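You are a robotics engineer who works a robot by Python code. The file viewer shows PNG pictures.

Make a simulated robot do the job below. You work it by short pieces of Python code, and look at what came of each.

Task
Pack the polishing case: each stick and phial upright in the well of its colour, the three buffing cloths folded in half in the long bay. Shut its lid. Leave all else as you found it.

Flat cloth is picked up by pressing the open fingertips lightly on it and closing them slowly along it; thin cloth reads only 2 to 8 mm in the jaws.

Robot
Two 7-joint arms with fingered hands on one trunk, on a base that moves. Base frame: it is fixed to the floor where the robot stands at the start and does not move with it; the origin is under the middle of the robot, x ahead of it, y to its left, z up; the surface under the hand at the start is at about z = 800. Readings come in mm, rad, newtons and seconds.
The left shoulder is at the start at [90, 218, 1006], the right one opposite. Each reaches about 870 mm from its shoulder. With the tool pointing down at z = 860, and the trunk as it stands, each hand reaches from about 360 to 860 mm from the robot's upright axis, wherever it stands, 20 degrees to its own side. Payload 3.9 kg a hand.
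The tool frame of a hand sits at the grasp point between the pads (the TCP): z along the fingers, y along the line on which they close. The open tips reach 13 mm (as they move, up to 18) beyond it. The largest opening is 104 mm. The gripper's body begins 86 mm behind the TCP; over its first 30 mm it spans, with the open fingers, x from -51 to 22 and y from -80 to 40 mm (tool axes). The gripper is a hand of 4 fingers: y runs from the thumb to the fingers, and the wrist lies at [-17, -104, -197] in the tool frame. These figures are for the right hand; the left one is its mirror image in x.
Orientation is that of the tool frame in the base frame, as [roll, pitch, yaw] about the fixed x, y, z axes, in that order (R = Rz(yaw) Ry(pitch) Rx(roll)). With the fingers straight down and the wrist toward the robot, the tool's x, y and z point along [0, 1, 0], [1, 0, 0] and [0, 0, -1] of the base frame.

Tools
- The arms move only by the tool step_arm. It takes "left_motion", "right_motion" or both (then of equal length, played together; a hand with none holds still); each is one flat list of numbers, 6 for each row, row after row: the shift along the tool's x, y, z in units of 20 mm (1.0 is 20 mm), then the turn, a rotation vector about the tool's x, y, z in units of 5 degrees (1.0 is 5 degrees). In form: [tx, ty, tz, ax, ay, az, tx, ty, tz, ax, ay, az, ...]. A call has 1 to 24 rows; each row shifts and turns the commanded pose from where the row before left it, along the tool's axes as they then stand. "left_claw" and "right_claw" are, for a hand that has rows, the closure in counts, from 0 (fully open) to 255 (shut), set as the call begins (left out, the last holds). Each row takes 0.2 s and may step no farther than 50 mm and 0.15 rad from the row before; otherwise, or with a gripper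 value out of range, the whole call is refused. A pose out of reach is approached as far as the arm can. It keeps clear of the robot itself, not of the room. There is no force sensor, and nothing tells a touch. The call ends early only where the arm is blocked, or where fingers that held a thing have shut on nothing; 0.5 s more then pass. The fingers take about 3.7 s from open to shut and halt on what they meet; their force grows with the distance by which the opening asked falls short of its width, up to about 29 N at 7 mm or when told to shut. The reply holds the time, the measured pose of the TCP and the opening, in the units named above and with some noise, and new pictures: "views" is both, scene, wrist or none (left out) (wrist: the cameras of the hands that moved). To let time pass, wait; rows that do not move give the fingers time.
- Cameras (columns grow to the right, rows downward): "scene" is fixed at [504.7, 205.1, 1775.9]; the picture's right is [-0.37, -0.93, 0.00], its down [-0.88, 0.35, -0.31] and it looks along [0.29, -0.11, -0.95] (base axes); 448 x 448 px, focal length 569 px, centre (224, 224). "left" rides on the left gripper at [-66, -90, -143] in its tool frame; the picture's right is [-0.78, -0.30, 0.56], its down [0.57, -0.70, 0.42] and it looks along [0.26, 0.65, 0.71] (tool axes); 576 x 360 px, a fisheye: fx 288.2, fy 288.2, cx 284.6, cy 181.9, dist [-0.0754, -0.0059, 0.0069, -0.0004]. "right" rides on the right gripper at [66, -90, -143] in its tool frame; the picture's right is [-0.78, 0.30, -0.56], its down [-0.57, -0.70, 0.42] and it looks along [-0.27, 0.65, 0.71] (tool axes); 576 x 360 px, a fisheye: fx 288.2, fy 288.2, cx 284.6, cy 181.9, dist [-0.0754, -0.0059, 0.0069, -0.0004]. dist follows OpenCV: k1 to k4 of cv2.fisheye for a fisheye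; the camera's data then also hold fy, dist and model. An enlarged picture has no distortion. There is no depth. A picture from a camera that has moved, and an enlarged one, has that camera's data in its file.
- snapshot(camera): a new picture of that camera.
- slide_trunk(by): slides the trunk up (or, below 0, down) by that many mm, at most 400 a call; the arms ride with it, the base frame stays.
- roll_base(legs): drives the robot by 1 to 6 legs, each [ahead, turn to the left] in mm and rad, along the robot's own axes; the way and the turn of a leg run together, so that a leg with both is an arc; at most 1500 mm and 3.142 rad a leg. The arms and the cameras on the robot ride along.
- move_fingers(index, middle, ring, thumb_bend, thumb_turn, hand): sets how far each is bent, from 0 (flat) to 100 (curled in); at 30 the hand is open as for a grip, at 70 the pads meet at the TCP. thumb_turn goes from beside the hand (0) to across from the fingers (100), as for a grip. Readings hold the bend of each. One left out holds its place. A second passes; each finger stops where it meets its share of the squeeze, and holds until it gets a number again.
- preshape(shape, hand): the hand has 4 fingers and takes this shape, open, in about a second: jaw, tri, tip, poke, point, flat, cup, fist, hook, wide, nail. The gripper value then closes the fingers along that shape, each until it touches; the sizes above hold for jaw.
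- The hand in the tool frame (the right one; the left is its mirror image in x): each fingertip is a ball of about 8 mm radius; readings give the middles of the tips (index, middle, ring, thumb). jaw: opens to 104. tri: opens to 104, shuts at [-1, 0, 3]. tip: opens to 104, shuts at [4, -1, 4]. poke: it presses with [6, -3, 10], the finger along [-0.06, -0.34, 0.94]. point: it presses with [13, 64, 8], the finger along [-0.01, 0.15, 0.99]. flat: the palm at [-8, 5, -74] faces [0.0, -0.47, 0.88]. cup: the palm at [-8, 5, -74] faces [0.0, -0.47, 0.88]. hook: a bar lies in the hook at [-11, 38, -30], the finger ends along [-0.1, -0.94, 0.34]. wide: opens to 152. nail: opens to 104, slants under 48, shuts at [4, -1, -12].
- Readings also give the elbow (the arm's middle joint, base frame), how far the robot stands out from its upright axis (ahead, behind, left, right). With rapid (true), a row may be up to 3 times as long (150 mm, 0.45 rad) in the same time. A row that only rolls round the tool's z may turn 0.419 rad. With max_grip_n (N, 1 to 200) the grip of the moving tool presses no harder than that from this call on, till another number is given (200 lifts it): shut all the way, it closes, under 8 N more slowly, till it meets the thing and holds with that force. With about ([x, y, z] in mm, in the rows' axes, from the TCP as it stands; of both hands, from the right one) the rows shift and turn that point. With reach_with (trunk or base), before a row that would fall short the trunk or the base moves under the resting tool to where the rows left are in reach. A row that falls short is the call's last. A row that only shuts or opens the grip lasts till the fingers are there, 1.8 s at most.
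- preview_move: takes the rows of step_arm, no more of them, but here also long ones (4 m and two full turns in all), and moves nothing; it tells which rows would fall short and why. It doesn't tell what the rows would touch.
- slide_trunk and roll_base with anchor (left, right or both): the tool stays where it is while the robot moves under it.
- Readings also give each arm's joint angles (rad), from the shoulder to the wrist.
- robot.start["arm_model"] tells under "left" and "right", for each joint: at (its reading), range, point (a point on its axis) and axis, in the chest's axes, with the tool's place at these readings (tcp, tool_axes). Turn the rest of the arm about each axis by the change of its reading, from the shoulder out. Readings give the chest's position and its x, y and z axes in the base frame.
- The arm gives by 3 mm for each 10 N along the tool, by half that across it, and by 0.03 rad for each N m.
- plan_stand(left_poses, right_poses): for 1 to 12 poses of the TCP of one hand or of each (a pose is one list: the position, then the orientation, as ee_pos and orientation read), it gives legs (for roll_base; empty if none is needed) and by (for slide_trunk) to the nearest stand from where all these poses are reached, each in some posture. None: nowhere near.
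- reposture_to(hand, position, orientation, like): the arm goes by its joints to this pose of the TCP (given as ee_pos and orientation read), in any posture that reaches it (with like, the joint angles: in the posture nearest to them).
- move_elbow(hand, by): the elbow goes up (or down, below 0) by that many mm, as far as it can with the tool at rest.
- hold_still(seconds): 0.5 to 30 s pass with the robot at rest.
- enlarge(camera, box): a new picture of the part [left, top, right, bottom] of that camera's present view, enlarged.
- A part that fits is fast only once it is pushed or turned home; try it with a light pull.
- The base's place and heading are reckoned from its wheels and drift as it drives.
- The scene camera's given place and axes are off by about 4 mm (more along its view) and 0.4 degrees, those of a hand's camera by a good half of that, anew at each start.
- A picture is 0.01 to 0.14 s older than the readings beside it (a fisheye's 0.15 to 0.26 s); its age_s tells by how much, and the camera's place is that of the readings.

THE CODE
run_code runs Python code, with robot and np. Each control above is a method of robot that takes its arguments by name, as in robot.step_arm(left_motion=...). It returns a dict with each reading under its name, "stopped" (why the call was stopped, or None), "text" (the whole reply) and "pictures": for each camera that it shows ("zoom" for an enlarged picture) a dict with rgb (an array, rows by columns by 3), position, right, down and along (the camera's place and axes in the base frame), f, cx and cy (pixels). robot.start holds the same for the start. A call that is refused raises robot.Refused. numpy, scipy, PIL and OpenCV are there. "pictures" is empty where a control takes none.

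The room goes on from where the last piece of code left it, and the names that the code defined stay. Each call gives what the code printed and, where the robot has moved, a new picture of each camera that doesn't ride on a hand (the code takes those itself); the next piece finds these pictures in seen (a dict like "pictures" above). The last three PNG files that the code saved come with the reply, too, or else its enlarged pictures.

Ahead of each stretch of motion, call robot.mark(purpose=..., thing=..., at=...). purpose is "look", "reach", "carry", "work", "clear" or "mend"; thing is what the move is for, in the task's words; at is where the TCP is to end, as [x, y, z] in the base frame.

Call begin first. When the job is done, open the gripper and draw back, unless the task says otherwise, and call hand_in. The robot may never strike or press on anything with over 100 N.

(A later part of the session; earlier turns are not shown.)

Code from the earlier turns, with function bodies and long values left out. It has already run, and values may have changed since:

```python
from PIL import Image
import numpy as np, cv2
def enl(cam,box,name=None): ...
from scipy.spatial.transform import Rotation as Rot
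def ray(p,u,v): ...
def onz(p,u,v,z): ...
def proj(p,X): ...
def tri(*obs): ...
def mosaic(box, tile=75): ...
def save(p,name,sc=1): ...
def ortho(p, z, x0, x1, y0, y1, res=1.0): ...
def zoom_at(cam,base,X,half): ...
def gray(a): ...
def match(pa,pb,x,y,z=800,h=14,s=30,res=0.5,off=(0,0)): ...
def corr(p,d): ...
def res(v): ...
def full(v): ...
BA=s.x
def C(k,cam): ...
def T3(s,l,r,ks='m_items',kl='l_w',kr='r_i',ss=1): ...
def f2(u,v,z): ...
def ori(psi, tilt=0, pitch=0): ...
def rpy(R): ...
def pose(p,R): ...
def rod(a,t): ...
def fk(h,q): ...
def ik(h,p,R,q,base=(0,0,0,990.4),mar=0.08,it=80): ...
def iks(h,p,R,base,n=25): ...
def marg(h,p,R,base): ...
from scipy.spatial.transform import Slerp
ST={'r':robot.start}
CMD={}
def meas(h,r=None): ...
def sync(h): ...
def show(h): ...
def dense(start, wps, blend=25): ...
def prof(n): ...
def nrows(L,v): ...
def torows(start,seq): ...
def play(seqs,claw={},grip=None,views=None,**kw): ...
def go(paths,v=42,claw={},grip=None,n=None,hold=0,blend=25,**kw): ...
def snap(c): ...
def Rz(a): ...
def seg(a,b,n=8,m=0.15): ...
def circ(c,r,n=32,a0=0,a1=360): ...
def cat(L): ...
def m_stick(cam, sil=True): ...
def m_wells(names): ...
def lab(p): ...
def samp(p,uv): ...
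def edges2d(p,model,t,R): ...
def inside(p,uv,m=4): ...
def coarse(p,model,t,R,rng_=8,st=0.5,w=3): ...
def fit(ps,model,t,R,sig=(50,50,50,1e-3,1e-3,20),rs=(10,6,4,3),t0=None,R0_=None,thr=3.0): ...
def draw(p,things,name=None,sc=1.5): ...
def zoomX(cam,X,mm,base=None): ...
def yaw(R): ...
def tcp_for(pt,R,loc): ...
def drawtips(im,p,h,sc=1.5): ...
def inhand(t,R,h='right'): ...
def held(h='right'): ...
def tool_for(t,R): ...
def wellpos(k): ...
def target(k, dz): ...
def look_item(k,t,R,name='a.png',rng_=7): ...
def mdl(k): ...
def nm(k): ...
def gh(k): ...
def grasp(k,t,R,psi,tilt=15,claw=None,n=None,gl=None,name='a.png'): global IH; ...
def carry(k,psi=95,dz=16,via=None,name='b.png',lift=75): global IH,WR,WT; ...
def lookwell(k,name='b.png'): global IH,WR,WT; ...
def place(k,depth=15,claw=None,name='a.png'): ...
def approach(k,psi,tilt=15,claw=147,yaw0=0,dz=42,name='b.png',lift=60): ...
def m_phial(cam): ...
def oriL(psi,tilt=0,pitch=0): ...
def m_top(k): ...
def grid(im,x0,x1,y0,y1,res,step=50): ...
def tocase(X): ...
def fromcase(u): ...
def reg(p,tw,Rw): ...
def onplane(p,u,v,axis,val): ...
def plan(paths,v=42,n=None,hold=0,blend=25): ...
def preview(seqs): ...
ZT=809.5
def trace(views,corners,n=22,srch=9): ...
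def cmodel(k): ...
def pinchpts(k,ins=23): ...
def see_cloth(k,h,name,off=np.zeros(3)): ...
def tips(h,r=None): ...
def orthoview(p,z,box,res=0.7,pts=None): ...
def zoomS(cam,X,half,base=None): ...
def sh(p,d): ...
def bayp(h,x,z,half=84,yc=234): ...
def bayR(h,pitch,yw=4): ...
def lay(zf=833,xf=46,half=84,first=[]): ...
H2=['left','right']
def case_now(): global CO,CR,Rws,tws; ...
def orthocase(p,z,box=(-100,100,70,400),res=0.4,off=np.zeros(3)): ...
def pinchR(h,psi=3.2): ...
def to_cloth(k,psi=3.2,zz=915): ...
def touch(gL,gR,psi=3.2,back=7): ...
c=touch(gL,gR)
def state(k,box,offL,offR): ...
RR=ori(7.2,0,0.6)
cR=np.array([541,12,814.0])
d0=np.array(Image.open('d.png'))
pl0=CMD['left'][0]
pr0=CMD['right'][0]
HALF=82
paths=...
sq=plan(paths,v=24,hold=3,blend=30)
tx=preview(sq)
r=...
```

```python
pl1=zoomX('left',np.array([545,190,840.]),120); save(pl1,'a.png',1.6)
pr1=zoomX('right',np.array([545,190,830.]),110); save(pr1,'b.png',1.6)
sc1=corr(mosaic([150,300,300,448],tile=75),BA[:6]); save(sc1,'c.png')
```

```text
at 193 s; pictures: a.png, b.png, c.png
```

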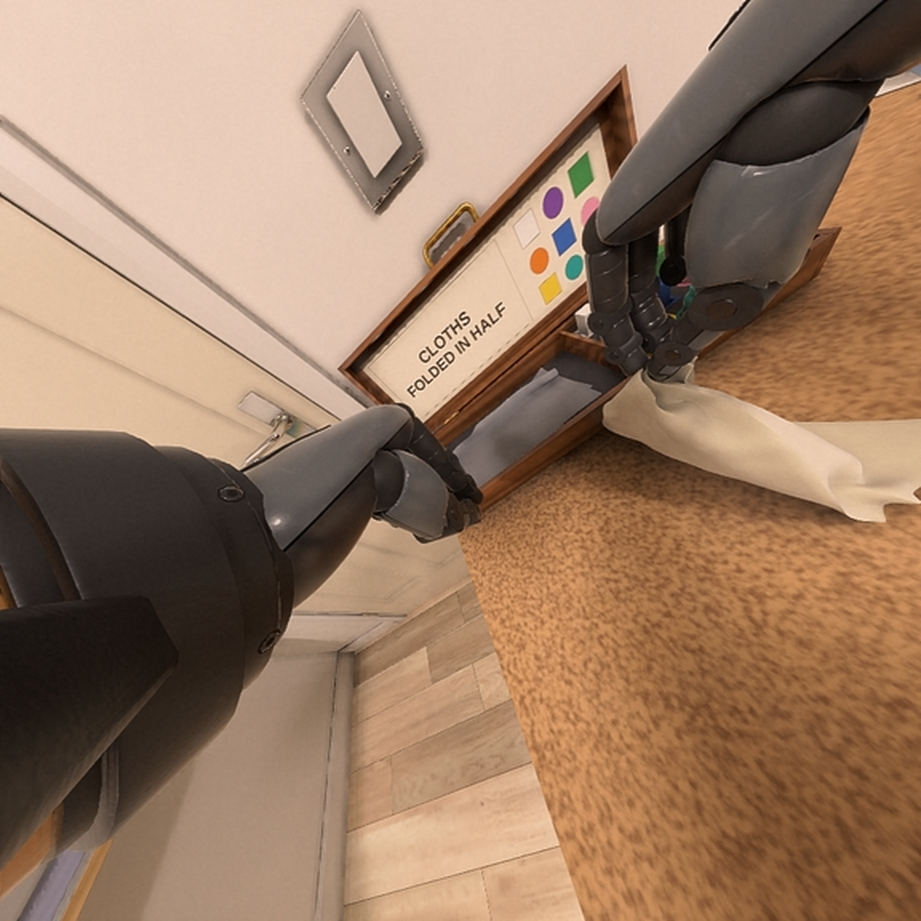

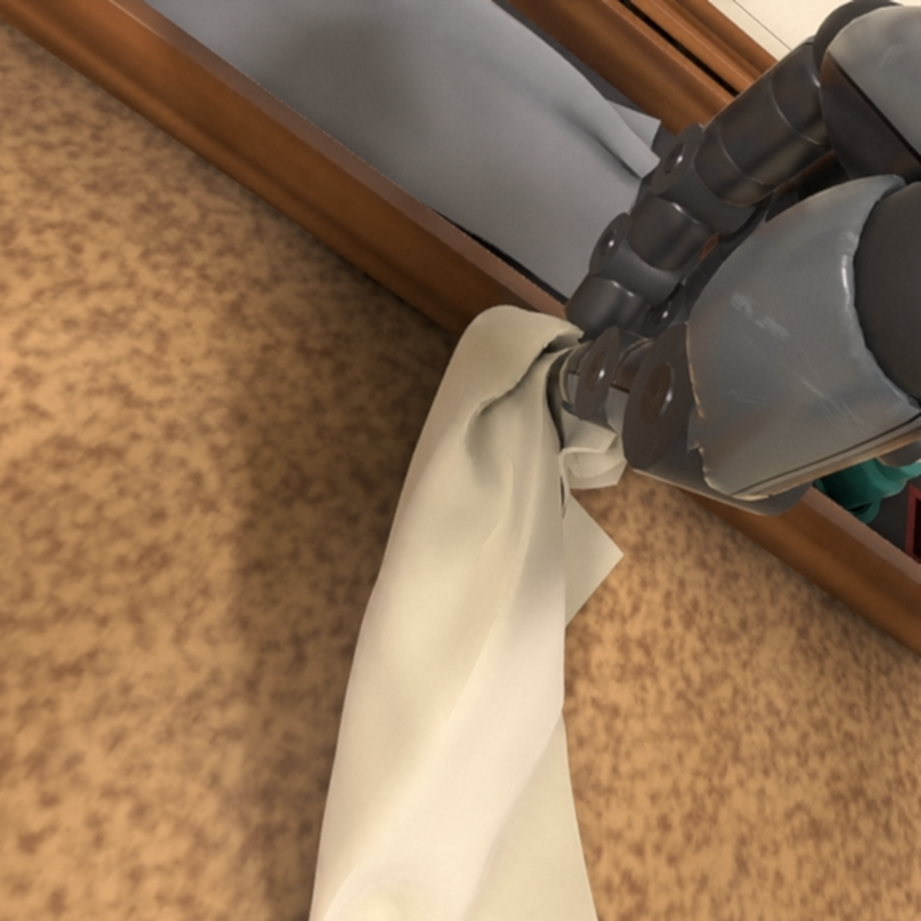

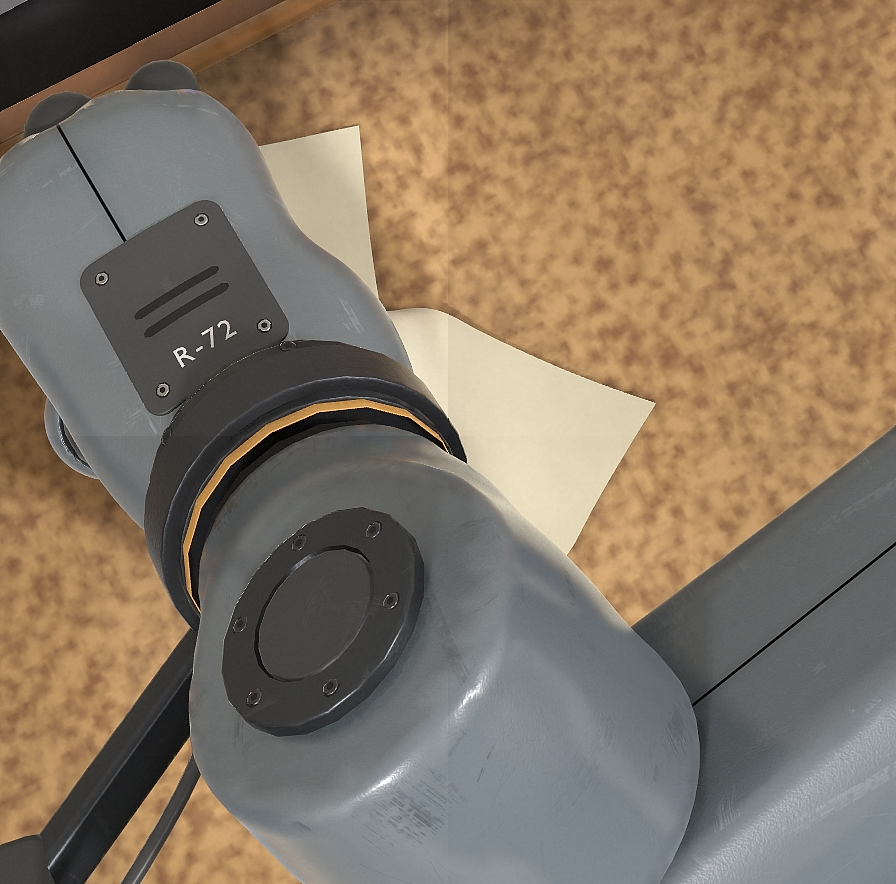

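```python
robot.mark(purpose='mend',thing='beige buffing cloth',at=[535,-12,840])
Rr=ori(7.2,0,0.6)
paths={'right':[(np.array([615,150,930.]),bayR('right',4)),(np.array([580,45,905.]),Rr),(np.array([545,5,860.]),Rr),(np.array([535,-12,838.]),Rr)],
       'left':[(np.array([560,330,925.]),pinchR('left')),(np.array([520,215,885.]),pinchR('left'))]}
sq=plan(paths,v=20,hold=3,blend=30); print(len(sq['left']),[round(float(np.linalg.norm(a[0]-b[0]))) for a,b in zip(sq['left'],sq['right'])])
tx=preview(sq); print(tx[:100]); assert 'every row' in tx
try: r=play(sq,claw={'left':112})
except RuntimeError: r=ST['r']
save(snap('left'),'a.png',1.7);save(snap('right'),'b.png',1.7)
box=(370,700,-80,280); save(orthoview(corr(mosaic([170,220,448,448],tile=112),BA[:6]),ZT,box,0.4),'c.png')
```

```text
22 [164, 169, 177, 184, 191, 199, 205, 211, 216, 221, 226, 231, 233, 233, 232, 232, 232, 232, 232, 232, 232, 232]
every row is in reach
left fingertips at the last pose, as now bent (base frame): [[522.0, 208.0, 88
right t 197.6 pos [534.8 -12.7 838.1] err [-0.2 -0.7  0.1] rot [-0.2  0.2 -0.2] w 0.0 q [ 1.09  1.09 -1.79  2.4   0.23 -1.37  1.97] elbow [465.1, -368.1, 1150.9]  
left t 197.6 pos [519.7 214.9 883.3] err [-0.3 -0.1 -1.7] rot [ 0.29 -0.1   0.01] w 58.8 q [ 0.66  1.3  -1.21  2.44  0.36 -1.13  1.33] elbow [201.9, 505.0, 1132.0]
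at 198 s; pictures: scene, a.png, b.png, c.png
```

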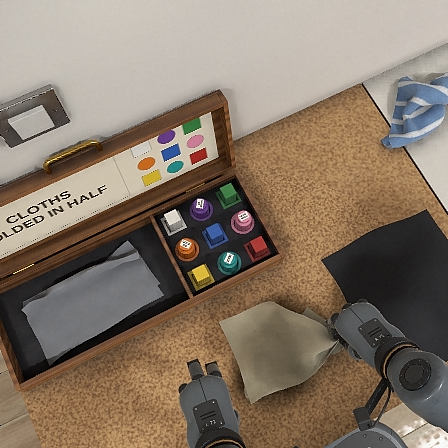

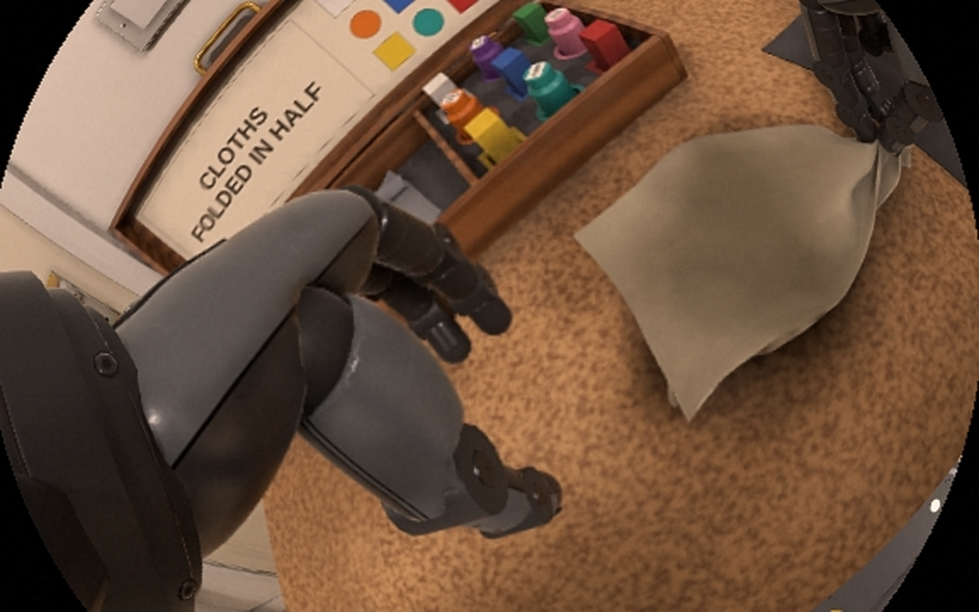

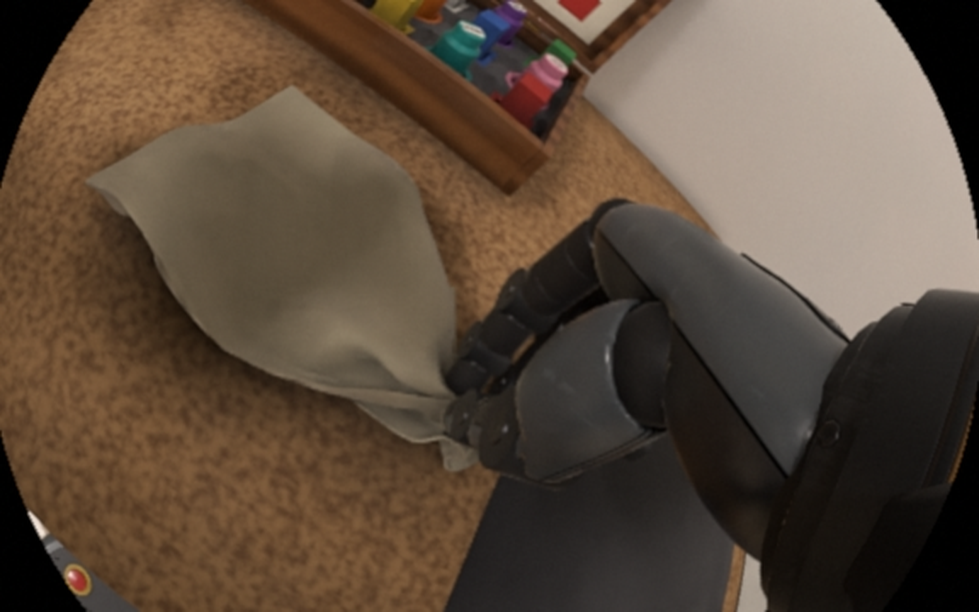

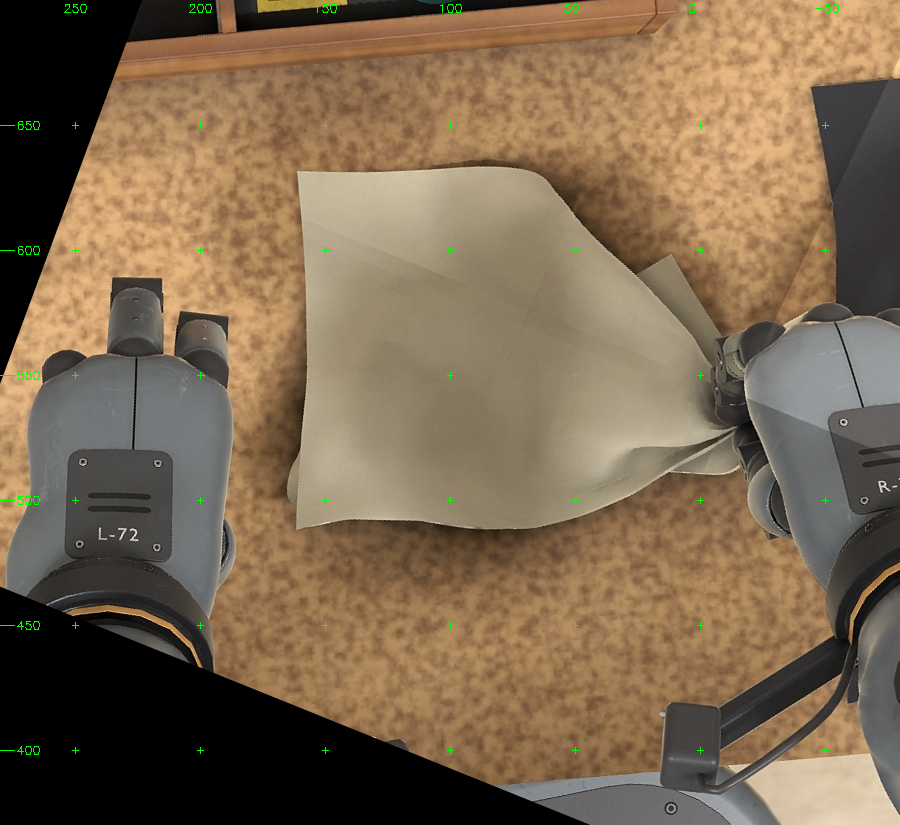

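```python
pl1=zoomX('left',np.array([530,150,815.]),70); save(pl1,'a.png',1.6)
pr1=zoomX('right',np.array([520,130,815.]),70); save(pr1,'b.png',1.6)
pr2=zoomX('right',np.array([530,10,815.]),60); save(pr2,'c.png',1.6)
```

```text
at 198 s; pictures: a.png, b.png, c.png
```

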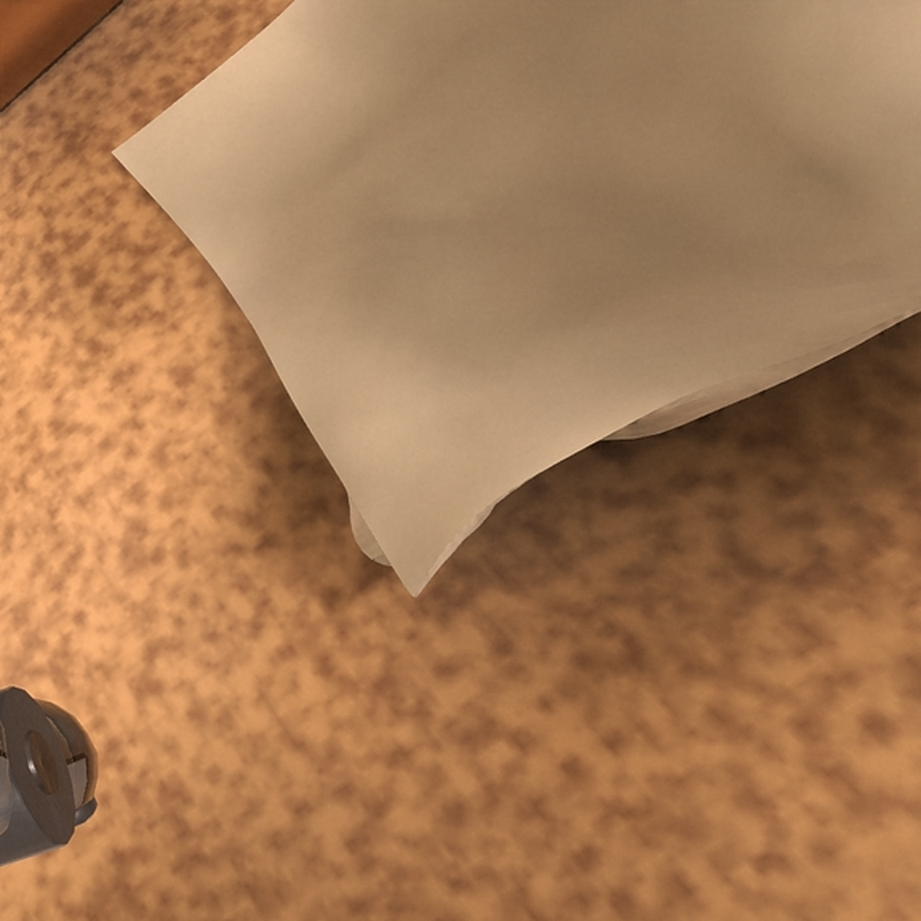

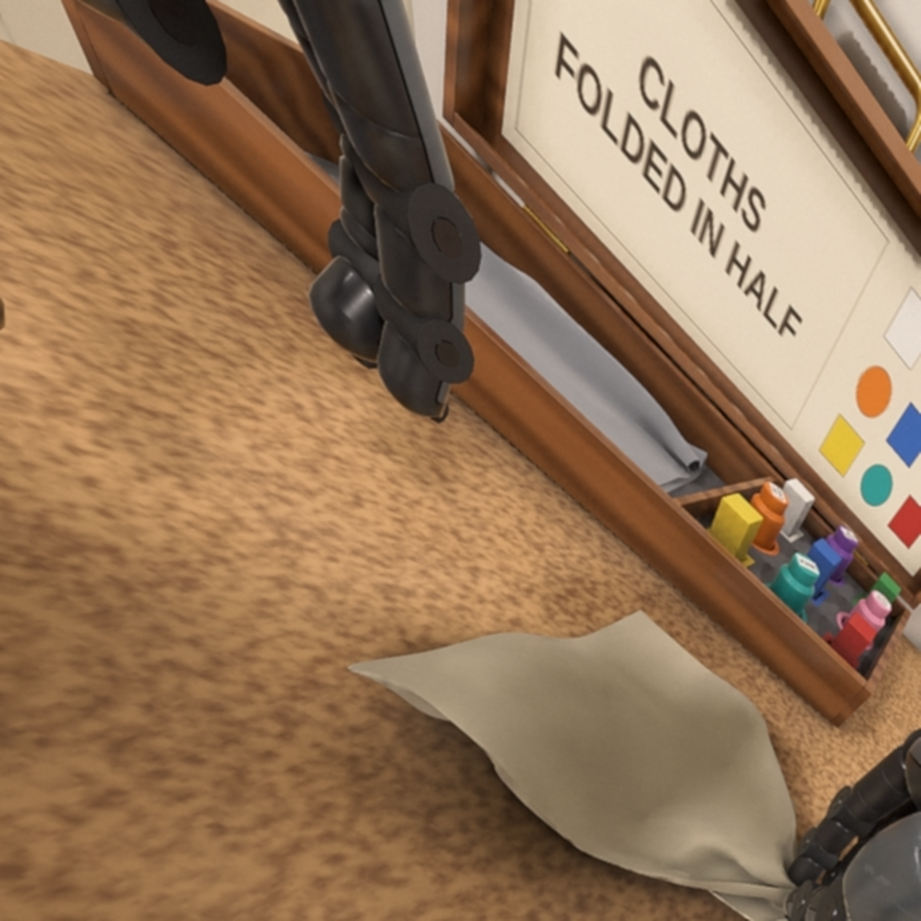

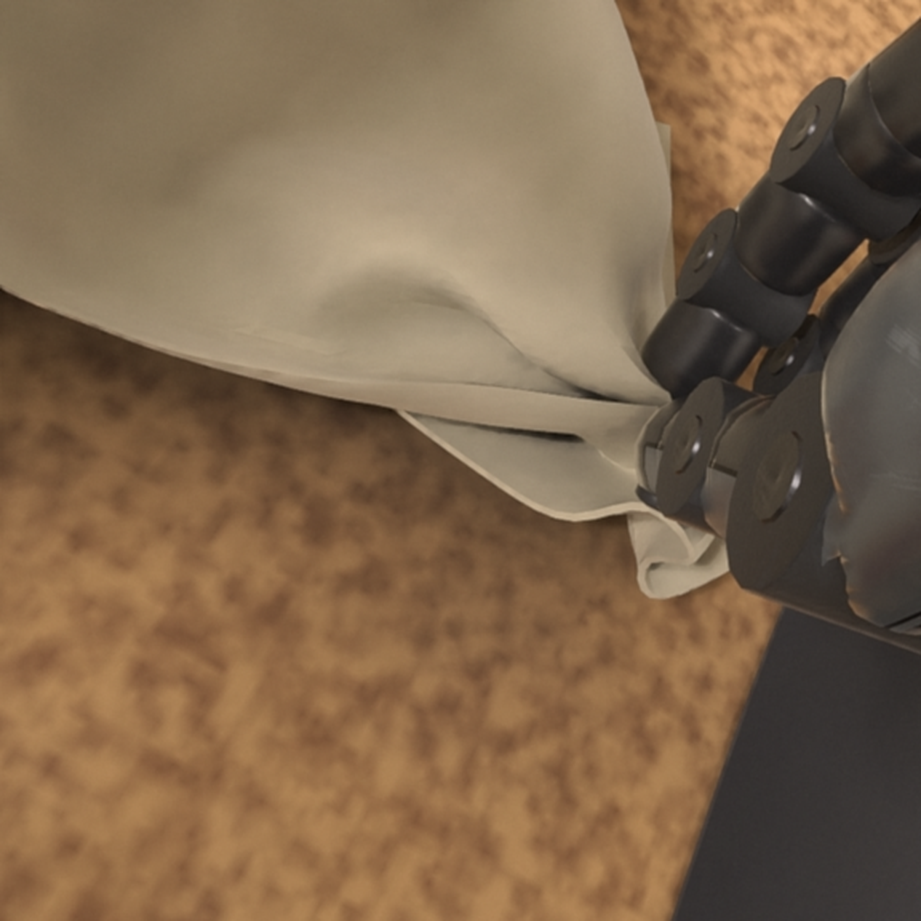

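```python
robot.mark(purpose='mend',thing='beige buffing cloth',at=[617,142,813])
RL=oriL(-2,0,-0.4); cL=np.array([616,141,812.0])
r=go({'left':[(cL+[-8,8,45],RL),(cL+[0,0,26],RL)]},v=24,hold=2,claw={'left':143},blend=20)
box=(540,700,60,230)
a=orthoview(zoomX('left',np.array([610,130,810.]),80),808.3,box,0.25)
p,R=meas('left')
for X in tips('left'): cv2.circle(a,(int((box[3]-X[1])/0.25),int((box[1]-X[0])/0.25)),32,(255,255,0),1)
save(a,'a.png'); save(zoomX('right',p+[10,0,0],70),'b.png',1.3)
```

```text
left t 199.6 pos [615.8 141.  836.6] err [-0.2  0.  -1.4] rot [ 0.11 -0.03  0.12] w 45.5 q [ 0.83  0.85 -1.29  2.01  0.39 -1.16  1.28] elbow [301.1, 435.9, 1071.9]
at 200 s; pictures: scene, a.png, b.png
```

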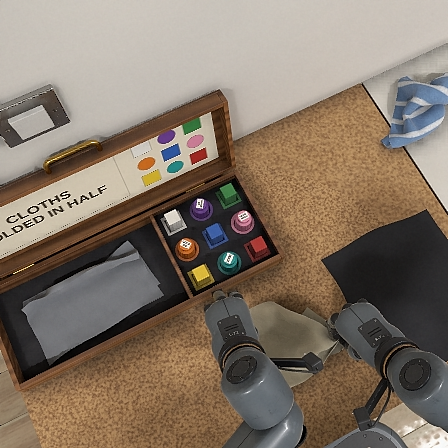

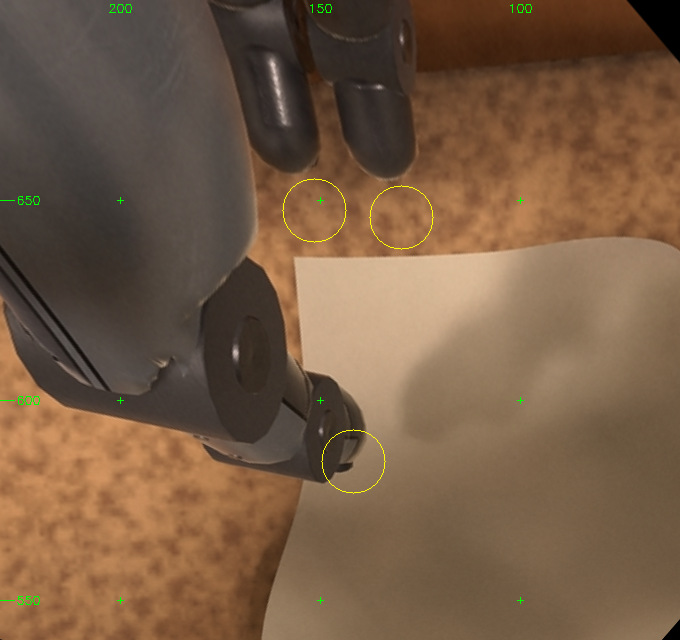

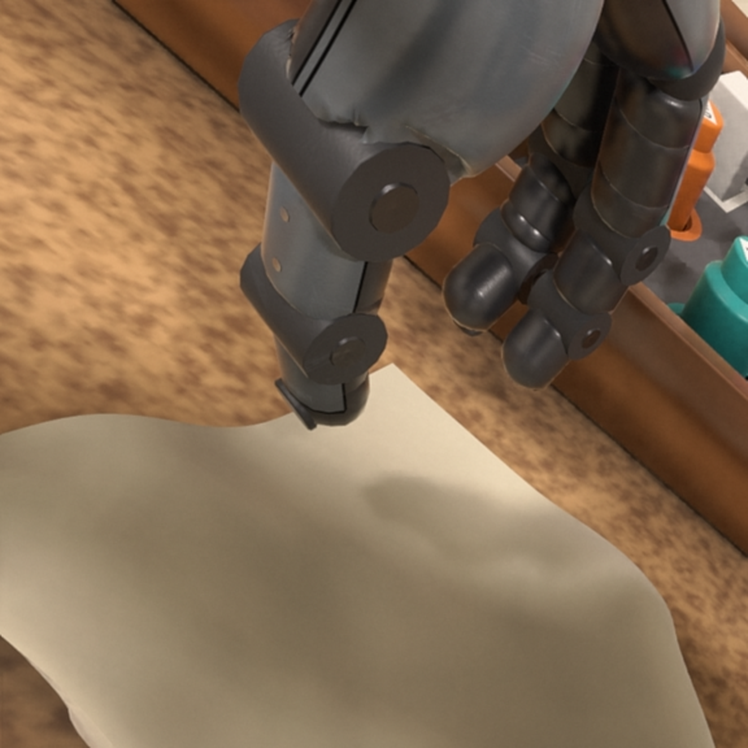

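```python
cL=np.array([616,139,811.6])
r=go({'left':[(cL+[0,0,8],RL),(cL,RL)]},v=9,hold=1,blend=4); print(r['left_fingertips'],tips('left')[:,2])
give=meas('left')[0][2]-cL[2]
save(zoomX('right',meas('left')[0]+[0,0,-5],50),'a.png',1.2)
if give>1.0:
    try: r=play({'left':[CMD['left']]*2},claw={'left':255})
    except RuntimeError: r=ST['r']
    print(r['left_fingertips'])
    save(zoomX('right',meas('left')[0]+[0,0,-5],50),'b.png',1.2); save(zoomX('left',meas('left')[0]+[0,-10,-5],60),'c.png',1.2)
```

```text
left t 200.9 pos [616.5 138.5 814.6] err [ 0.5 -0.5  3. ] rot [ 0.1  -0.38  0.18] w 45.8 q [ 0.8   0.81 -1.32  1.96  0.34 -1.12  1.29] elbow [297.9, 429.1, 1059.9]  
[[-10.4, 30.3, 3.3], [11.4, 31.3, 4.0], [30.7, -7.6, -54.1], [-0.4, -31.1, 3.1]] [811.27 810.61 811.51]
left t 204.2 pos [616.4 138.5 812.5] err [ 0.4 -0.5  0.9] rot [-0.01 -0.31  0.12] w 7.5 q [ 0.79  0.81 -1.32  1.96  0.34 -1.12  1.29] elbow [298.0, 429.1, 1058.8]  
[[-7.6, 11.9, 1.9], [11.0, -4.1, 0.7], [30.3, -6.4, -60.4], [-4.5, -3.4, -1.5]]
at 204 s; pictures: scene, a.png, b.png, c.png
```

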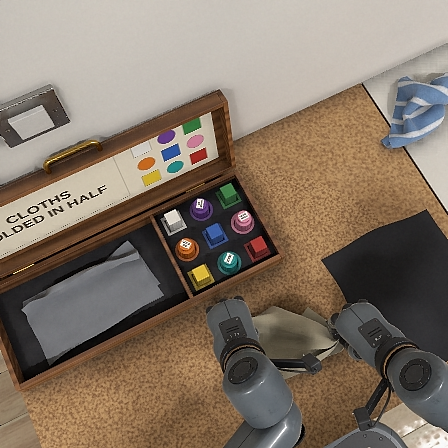

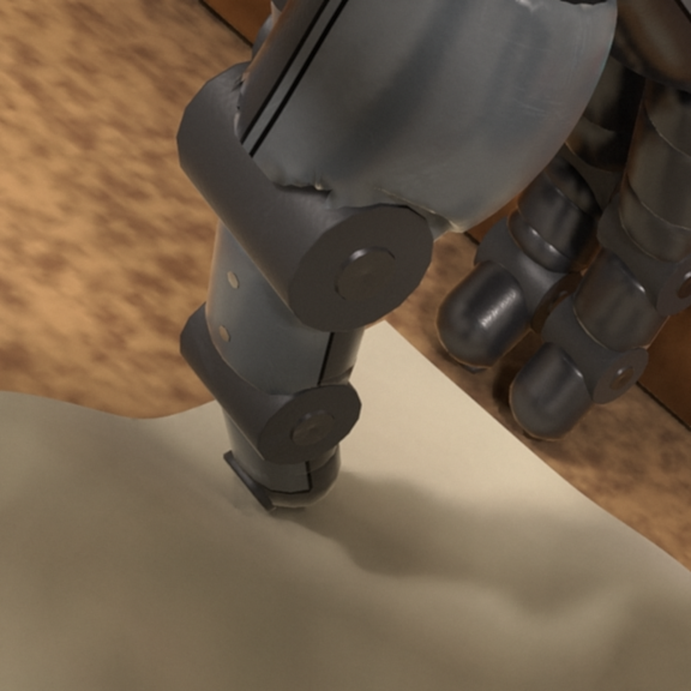

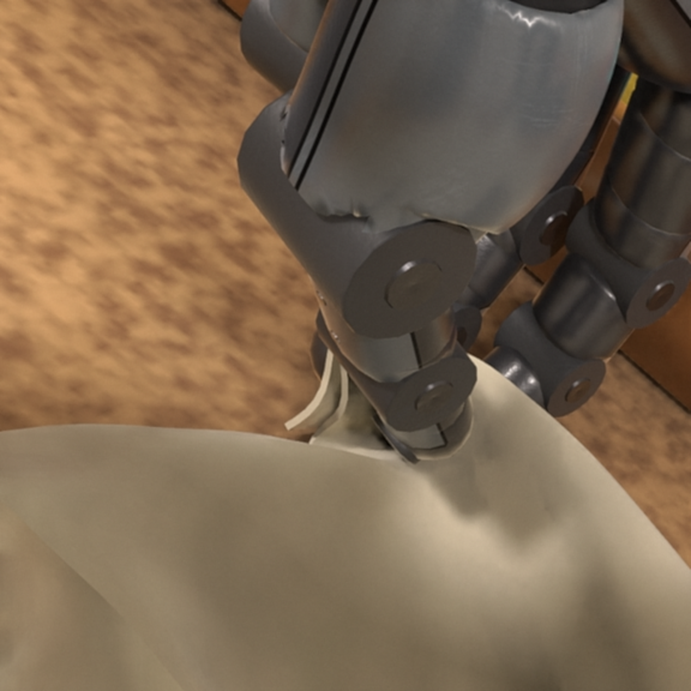

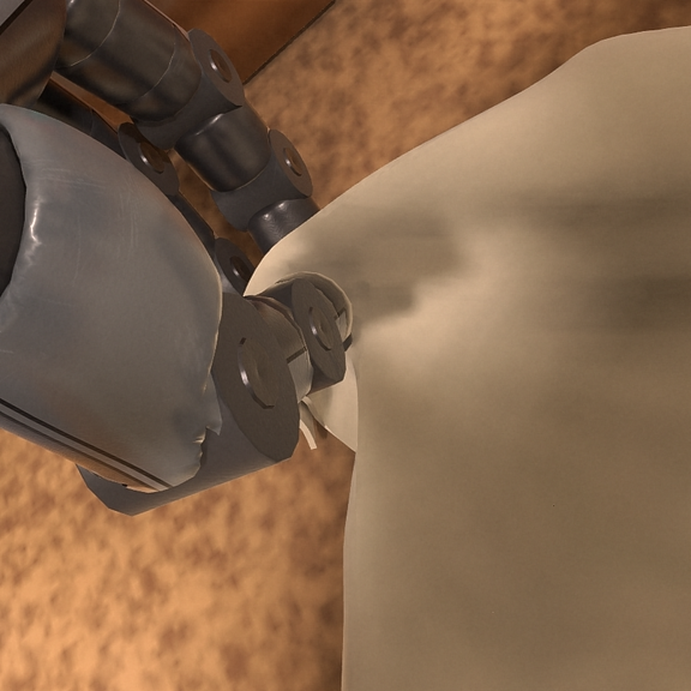

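```python
robot.mark(purpose='mend',thing='beige buffing cloth',at=[435,10,965])
paths={'left':[(np.array([600,145,880.]),oriL(-2,0,-3)),(np.array([530,160,985.]),oriL(0,-3,-15)),(np.array([428,165,1048.]),oriL(0,-5,-28))],
       'right':[(np.array([532,-8,868.]),ori(7,0,-3)),(np.array([500,2,930.]),ori(7,-3,-15)),(np.array([438,10,968.]),ori(7,-5,-28))]}
sq=plan(paths,v=18,hold=2,blend=30); print(len(sq['left']),[round(float(np.linalg.norm(a[0]-b[0]))) for a,b in zip(sq['left'],sq['right'])])
tx=preview(sq); print(tx[:400])
if 'every row' in tx:
    try: r=play(sq)
    except RuntimeError: r=ST['r']
    for h in H2: print(r[h+'_fingertips'])
    save(snap('left'),'a.png',1.7);save(snap('right'),'b.png',1.7)
```

```text
22 [173, 171, 169, 168, 167, 167, 166, 165, 165, 166, 167, 168, 169, 169, 169, 170, 171, 173, 174, 175, 175, 175]
right hand would fall short: row 15, 16, 17, 18, 19 (row 15: joint 4, 6 at its end (1 is at the shoulder); short by 11.0 mm and 0.035 rad; another posture of the arm reaches the last pose; with reach_with the robot looks for a place from which the rows are in reach)
left fingertips at the last pose, as now bent (base frame): [[437.0, 156.0, 1040.0], [423.0, 176.0, 1046.0], [450.0, 199.0, 1101.0],
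at 204 s; pictures: scene
```

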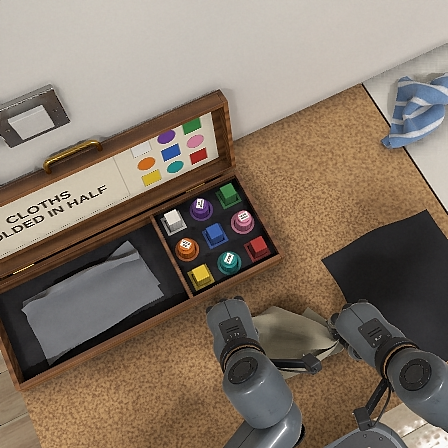

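```python
paths={'left':[(np.array([600,150,885.]),oriL(-2,0,-2)),(np.array([560,230,1010.]),oriL(0,-2,-8)),(np.array([500,330,1050.]),oriL(0,-3,-16)),(np.array([410,405,1050.]),oriL(0,-4,-25))],
       'right':[(np.array([535,-2,870.]),ori(7,0,0)),(np.array([535,78,945.]),ori(8,-2,0)),(np.array([505,175,970.]),ori(10,-3,-3)),(np.array([432,252,972.]),ori(12,-4,-8))]}
def plan2(paths,v=20,hold=0):
    # both hands on one clock, through their waypoints together
    from scipy.interpolate import PchipInterpolator
    W={h:[CMD[h]]+list(w) for h,w in paths.items()}; m=len(list(W.values())[0])
    L=[max(max(np.linalg.norm(W[h][i+1][0]-W[h][i][0]),330*Rot.from_matrix(W[h][i+1][1]@W[h][i][1].T).magnitude()) for h in W) for i in range(m-1)]
    s=np.r_[0,np.cumsum(L)]; u=np.minimum(prof(nrows(s[-1],v))*s[-1],s[-1]); out={}
    for h in W:
        f=PchipInterpolator(s,np.array([w[0] for w in W[h]])); sl=Slerp(s,Rot.from_matrix(np.array([w[1] for w in W[h]])))
        out[h]=[(f(x),sl(x).as_matrix()) for x in u]; out[h]+=[out[h][-1]]*hold
    return out
sq=plan2(paths,v=22,hold=2); print(len(sq['left']),[round(float(np.linalg.norm(a[0]-b[0]))) for a,b in zip(sq['left'],sq['right'])])
tx=preview(sq); print(tx[:400])
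robot.mark(purpose='mend',thing='beige buffing cloth',at=[432,252,972])
if 'every row' in tx:
    try: r=play(sq)
    except RuntimeError: r=ST['r']
    for h in H2: print(r[h+'_fingertips'])
    save(snap('left'),'a.png',1.7);save(snap('right'),'b.png',1.7)
```

```text
26 [172, 170, 168, 167, 166, 165, 165, 166, 166, 166, 167, 167, 169, 170, 172, 174, 174, 174, 174, 174, 174, 174, 173, 173, 173, 173]
every row is in reach
left fingertips at the last pose, as now bent (base frame): [[420.0, 396.0, 1042.0], [406.0, 416.0, 1049.0], [429.0, 438.0, 1105.0], [407.0, 400.0, 1053.0]]
right fingertips at the last pose, as now bent (base frame): [[439.0, 262.0, 969.0], [433.0, 241.0, 968.0], [443.0, 219.0, 1034.0], [427.0, 253.0, 971.0]]
left t 210.1 pos [ 410.2  404.9 1048.6] err [ 0.2 -0.1 -1.4] rot [ 0.22 -0.04 -0.1 ] w 4.8 q [ 0.8   2.19 -0.73  2.4   2.03 -1.09  0.35] elbow [55.0, 464.9, 1343.9]  
right t 210.1 pos [432.5 251.6 972.2] err [ 0.5 -0.4  0.2] rot [ 0.29 -0.23 -0.21] w 0.0 q [ 1.49  0.28 -1.4   2.04  0.95 -1.67  2.05] elbow [510.1, -114.9, 1180.9]  
[[-8.0, 13.2, 2.1], [11.0, -4.1, 0.7], [30.3, -4.5, -63.5], [-5.2, -2.8, -0.7]]
[[8.4, 9.5, 3.4], [-11.2, -1.1, 3.6], [-29.9, -5.5, -63.6], [2.9, -5.2, 1.7]]
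at 210 s; pictures: scene, a.png, b.png
```

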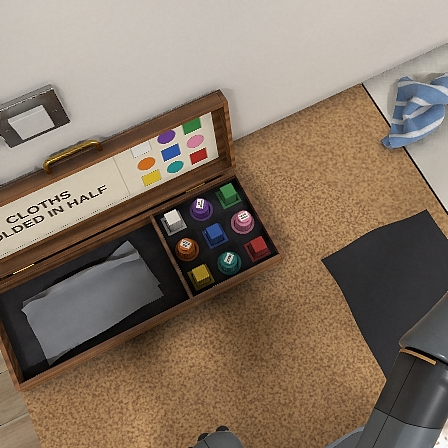

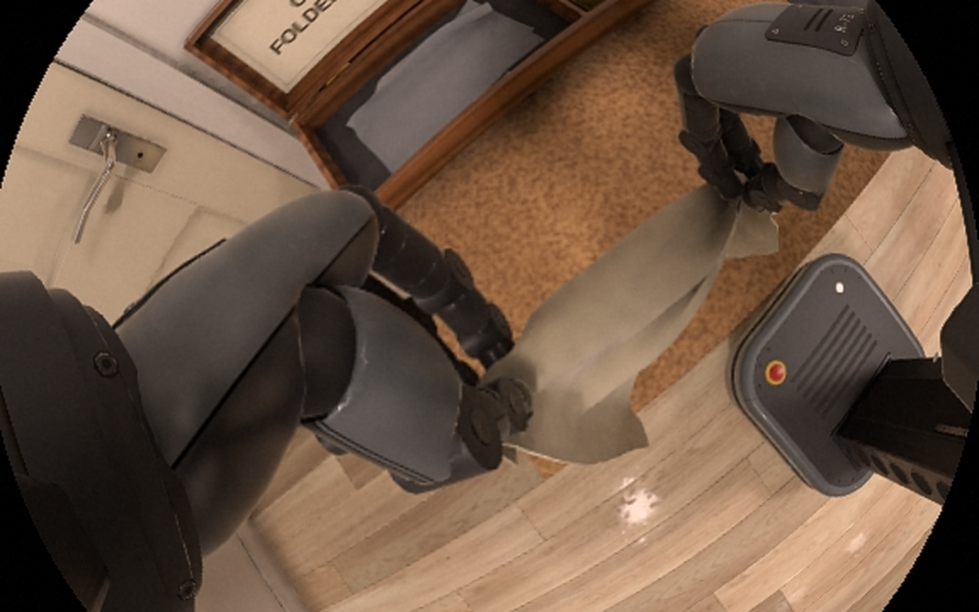

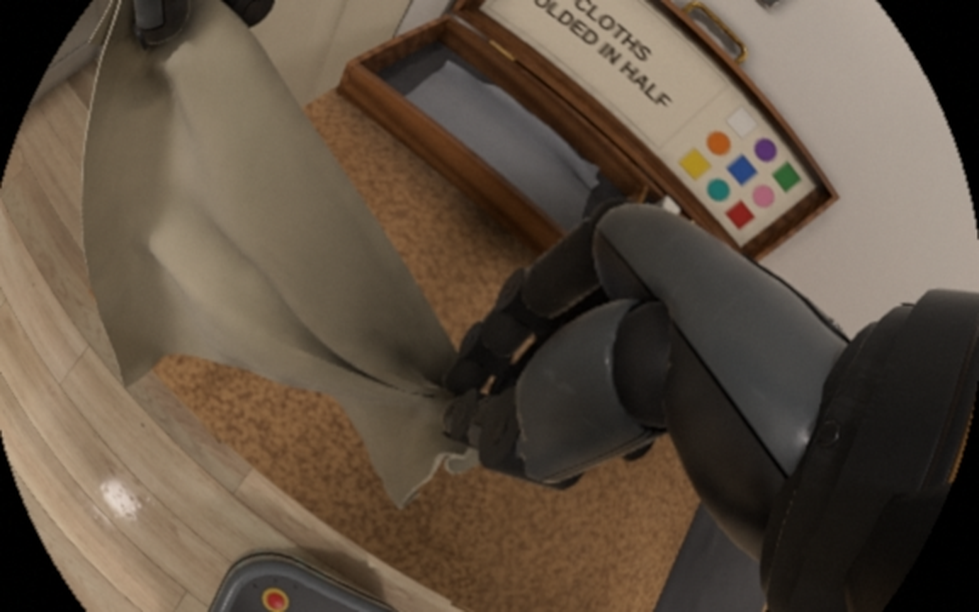

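```python
robot.mark(purpose='mend',thing='beige buffing cloth',at=[560,254,835])
paths={'left':[(np.array([425,406,1015.]),oriL(0,-4,-22)),(np.array([520,412,905.]),oriL(0,-2,-8)),(np.array([590,418,845.]),oriL(0,0,0)),(np.array([620,420,830.]),oriL(0,0,5))],
       'right':[(np.array([440,252,945.]),ori(12,-4,-7)),(np.array([490,251,875.]),ori(9,-2,-2)),(np.array([535,254,842.]),ori(8,0,0)),(np.array([558,256,832.]),ori(8,0,0))]}
sq=plan2(paths,v=18,hold=2); print(len(sq['left']),[round(float(np.linalg.norm(a[0]-b[0]))) for a,b in zip(sq['left'],sq['right'])])
tx=preview(sq); print(tx[:200])
if 'every row' in tx:
    try: r=play(sq)
    except RuntimeError: r=ST['r']
    box=(360,680,200,500)
    save(np.hstack([orthoview(snap('left'),810,box,0.5),orthoview(snap('right'),805,box,0.5)]),'a.png');save(snap('right'),'b.png',1.7);save(snap('left'),'c.png',1.7)
```

```text
22 [173, 172, 170, 169, 167, 166, 165, 165, 165, 165, 166, 167, 168, 169, 170, 171, 173, 174, 175, 175, 175, 175]
every row is in reach
left fingertips at the last pose, as now bent (base frame): [[633.0, 412.0, 828.0], [616.0, 431.0, 827.0], [609.0, 450.0, 892.0], [617.0, 415.0, 829.0]]
right fingertips at the l
left t 214.8 pos [619.  419.6 828.3] err [-1.  -0.4 -1.7] rot [ 0.12  0.32 -0.27] w 4.8 q [ 0.49  1.33 -0.97  1.87  0.65 -0.57  0.86] elbow [175.0, 508.9, 1129.0]  
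right t 214.8 pos [558.5 256.1 832.3] err [0.5 0.1 0.3] rot [0.22 0.06 0.09] w 0.0 q [ 1.4   0.2  -1.72  1.6   0.7  -1.36  2.  ] elbow [500.0, -105.9, 1139.9]
at 215 s; pictures: scene, a.png, b.png, c.png
```

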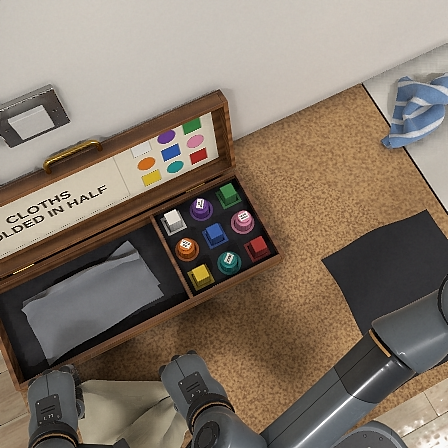

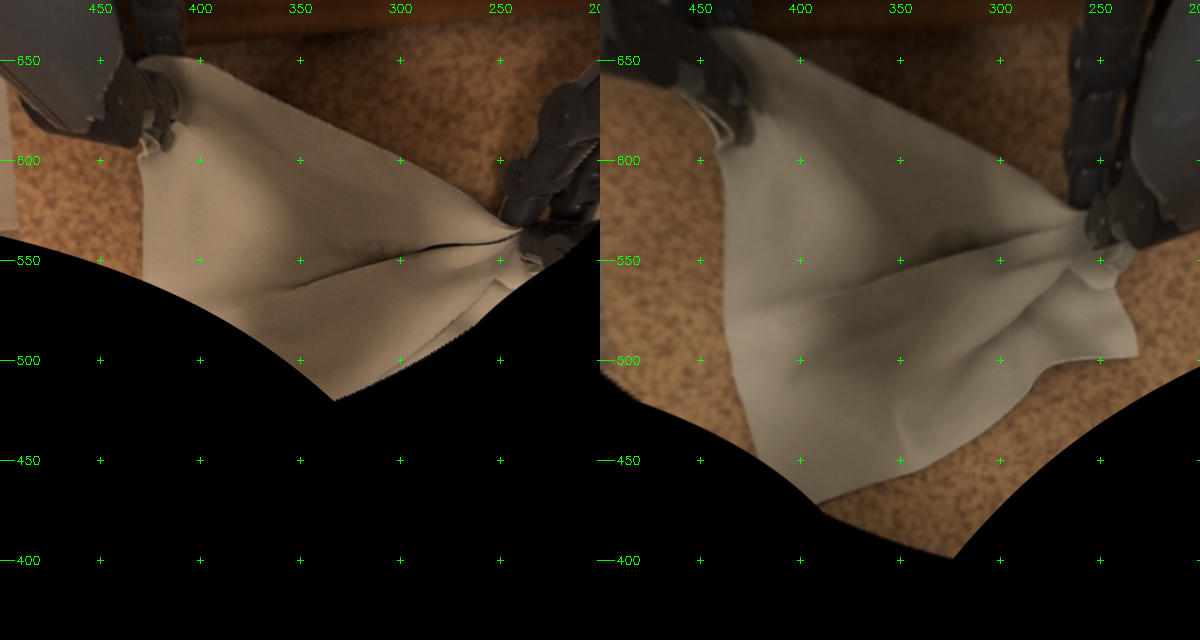

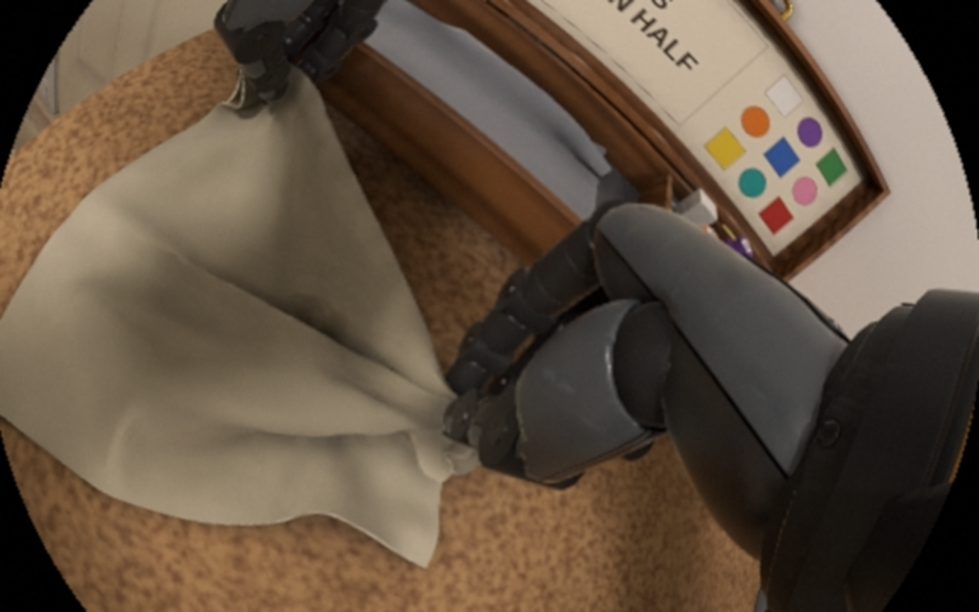

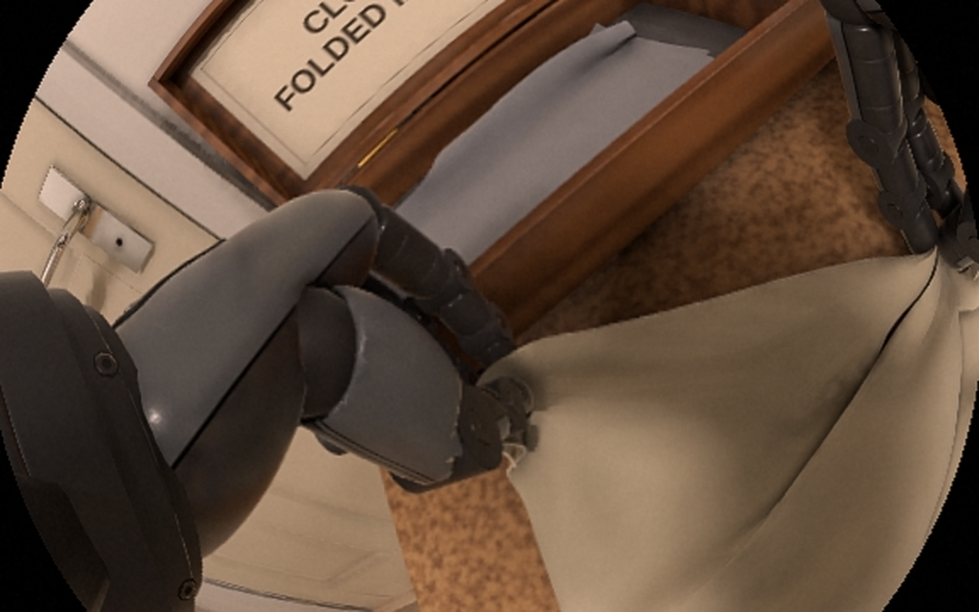

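```python
robot.mark(purpose='mend',thing='beige buffing cloth',at=[520,412,815])
p0,Rc=CMD['left']
try: r=play({'left':[(p0+[-8,0,0],Rc)]+[(p0+[-12,0,1],Rc)]*4},claw={'left':170})
except RuntimeError: pass
RL=oriL(-6,0,0.3)
r=go({'left':[(p0+[-14,0,35],Rc),(np.array([530,414,865.]),RL),(np.array([520,412,848.]),RL)]},v=22,claw={'left':108},hold=3,blend=20)
box=(360,680,200,500)
pr1=enl('right',[10,30,300,330])
save(np.hstack([orthoview(snap('left'),809.7,box,0.5),orthoview(pr1,804.8,box,0.5)]),'a.png');save(snap('right'),'b.png',1.7);save(snap('left'),'c.png',1.7)
```

```text
left t 216.0 pos [607.4 419.6 829.7] err [-0.6 -0.4 -1.3] rot [ 0.12  0.21 -0.27] w 34.5 q [ 0.46  1.36 -0.96  1.9   0.62 -0.56  0.89] elbow [164.9, 511.1, 1134.1]  
left t 218.4 pos [519.7 412.1 846.8] err [-0.3  0.1 -1.2] rot [-0.12 -0.01 -0.  ] w 60.5 q [ 0.32  1.67 -0.94  2.17  0.7  -0.46  0.87] elbow [115.9, 518.0, 1206.0]
at 218 s; pictures: scene, a.png, b.png, c.png
```

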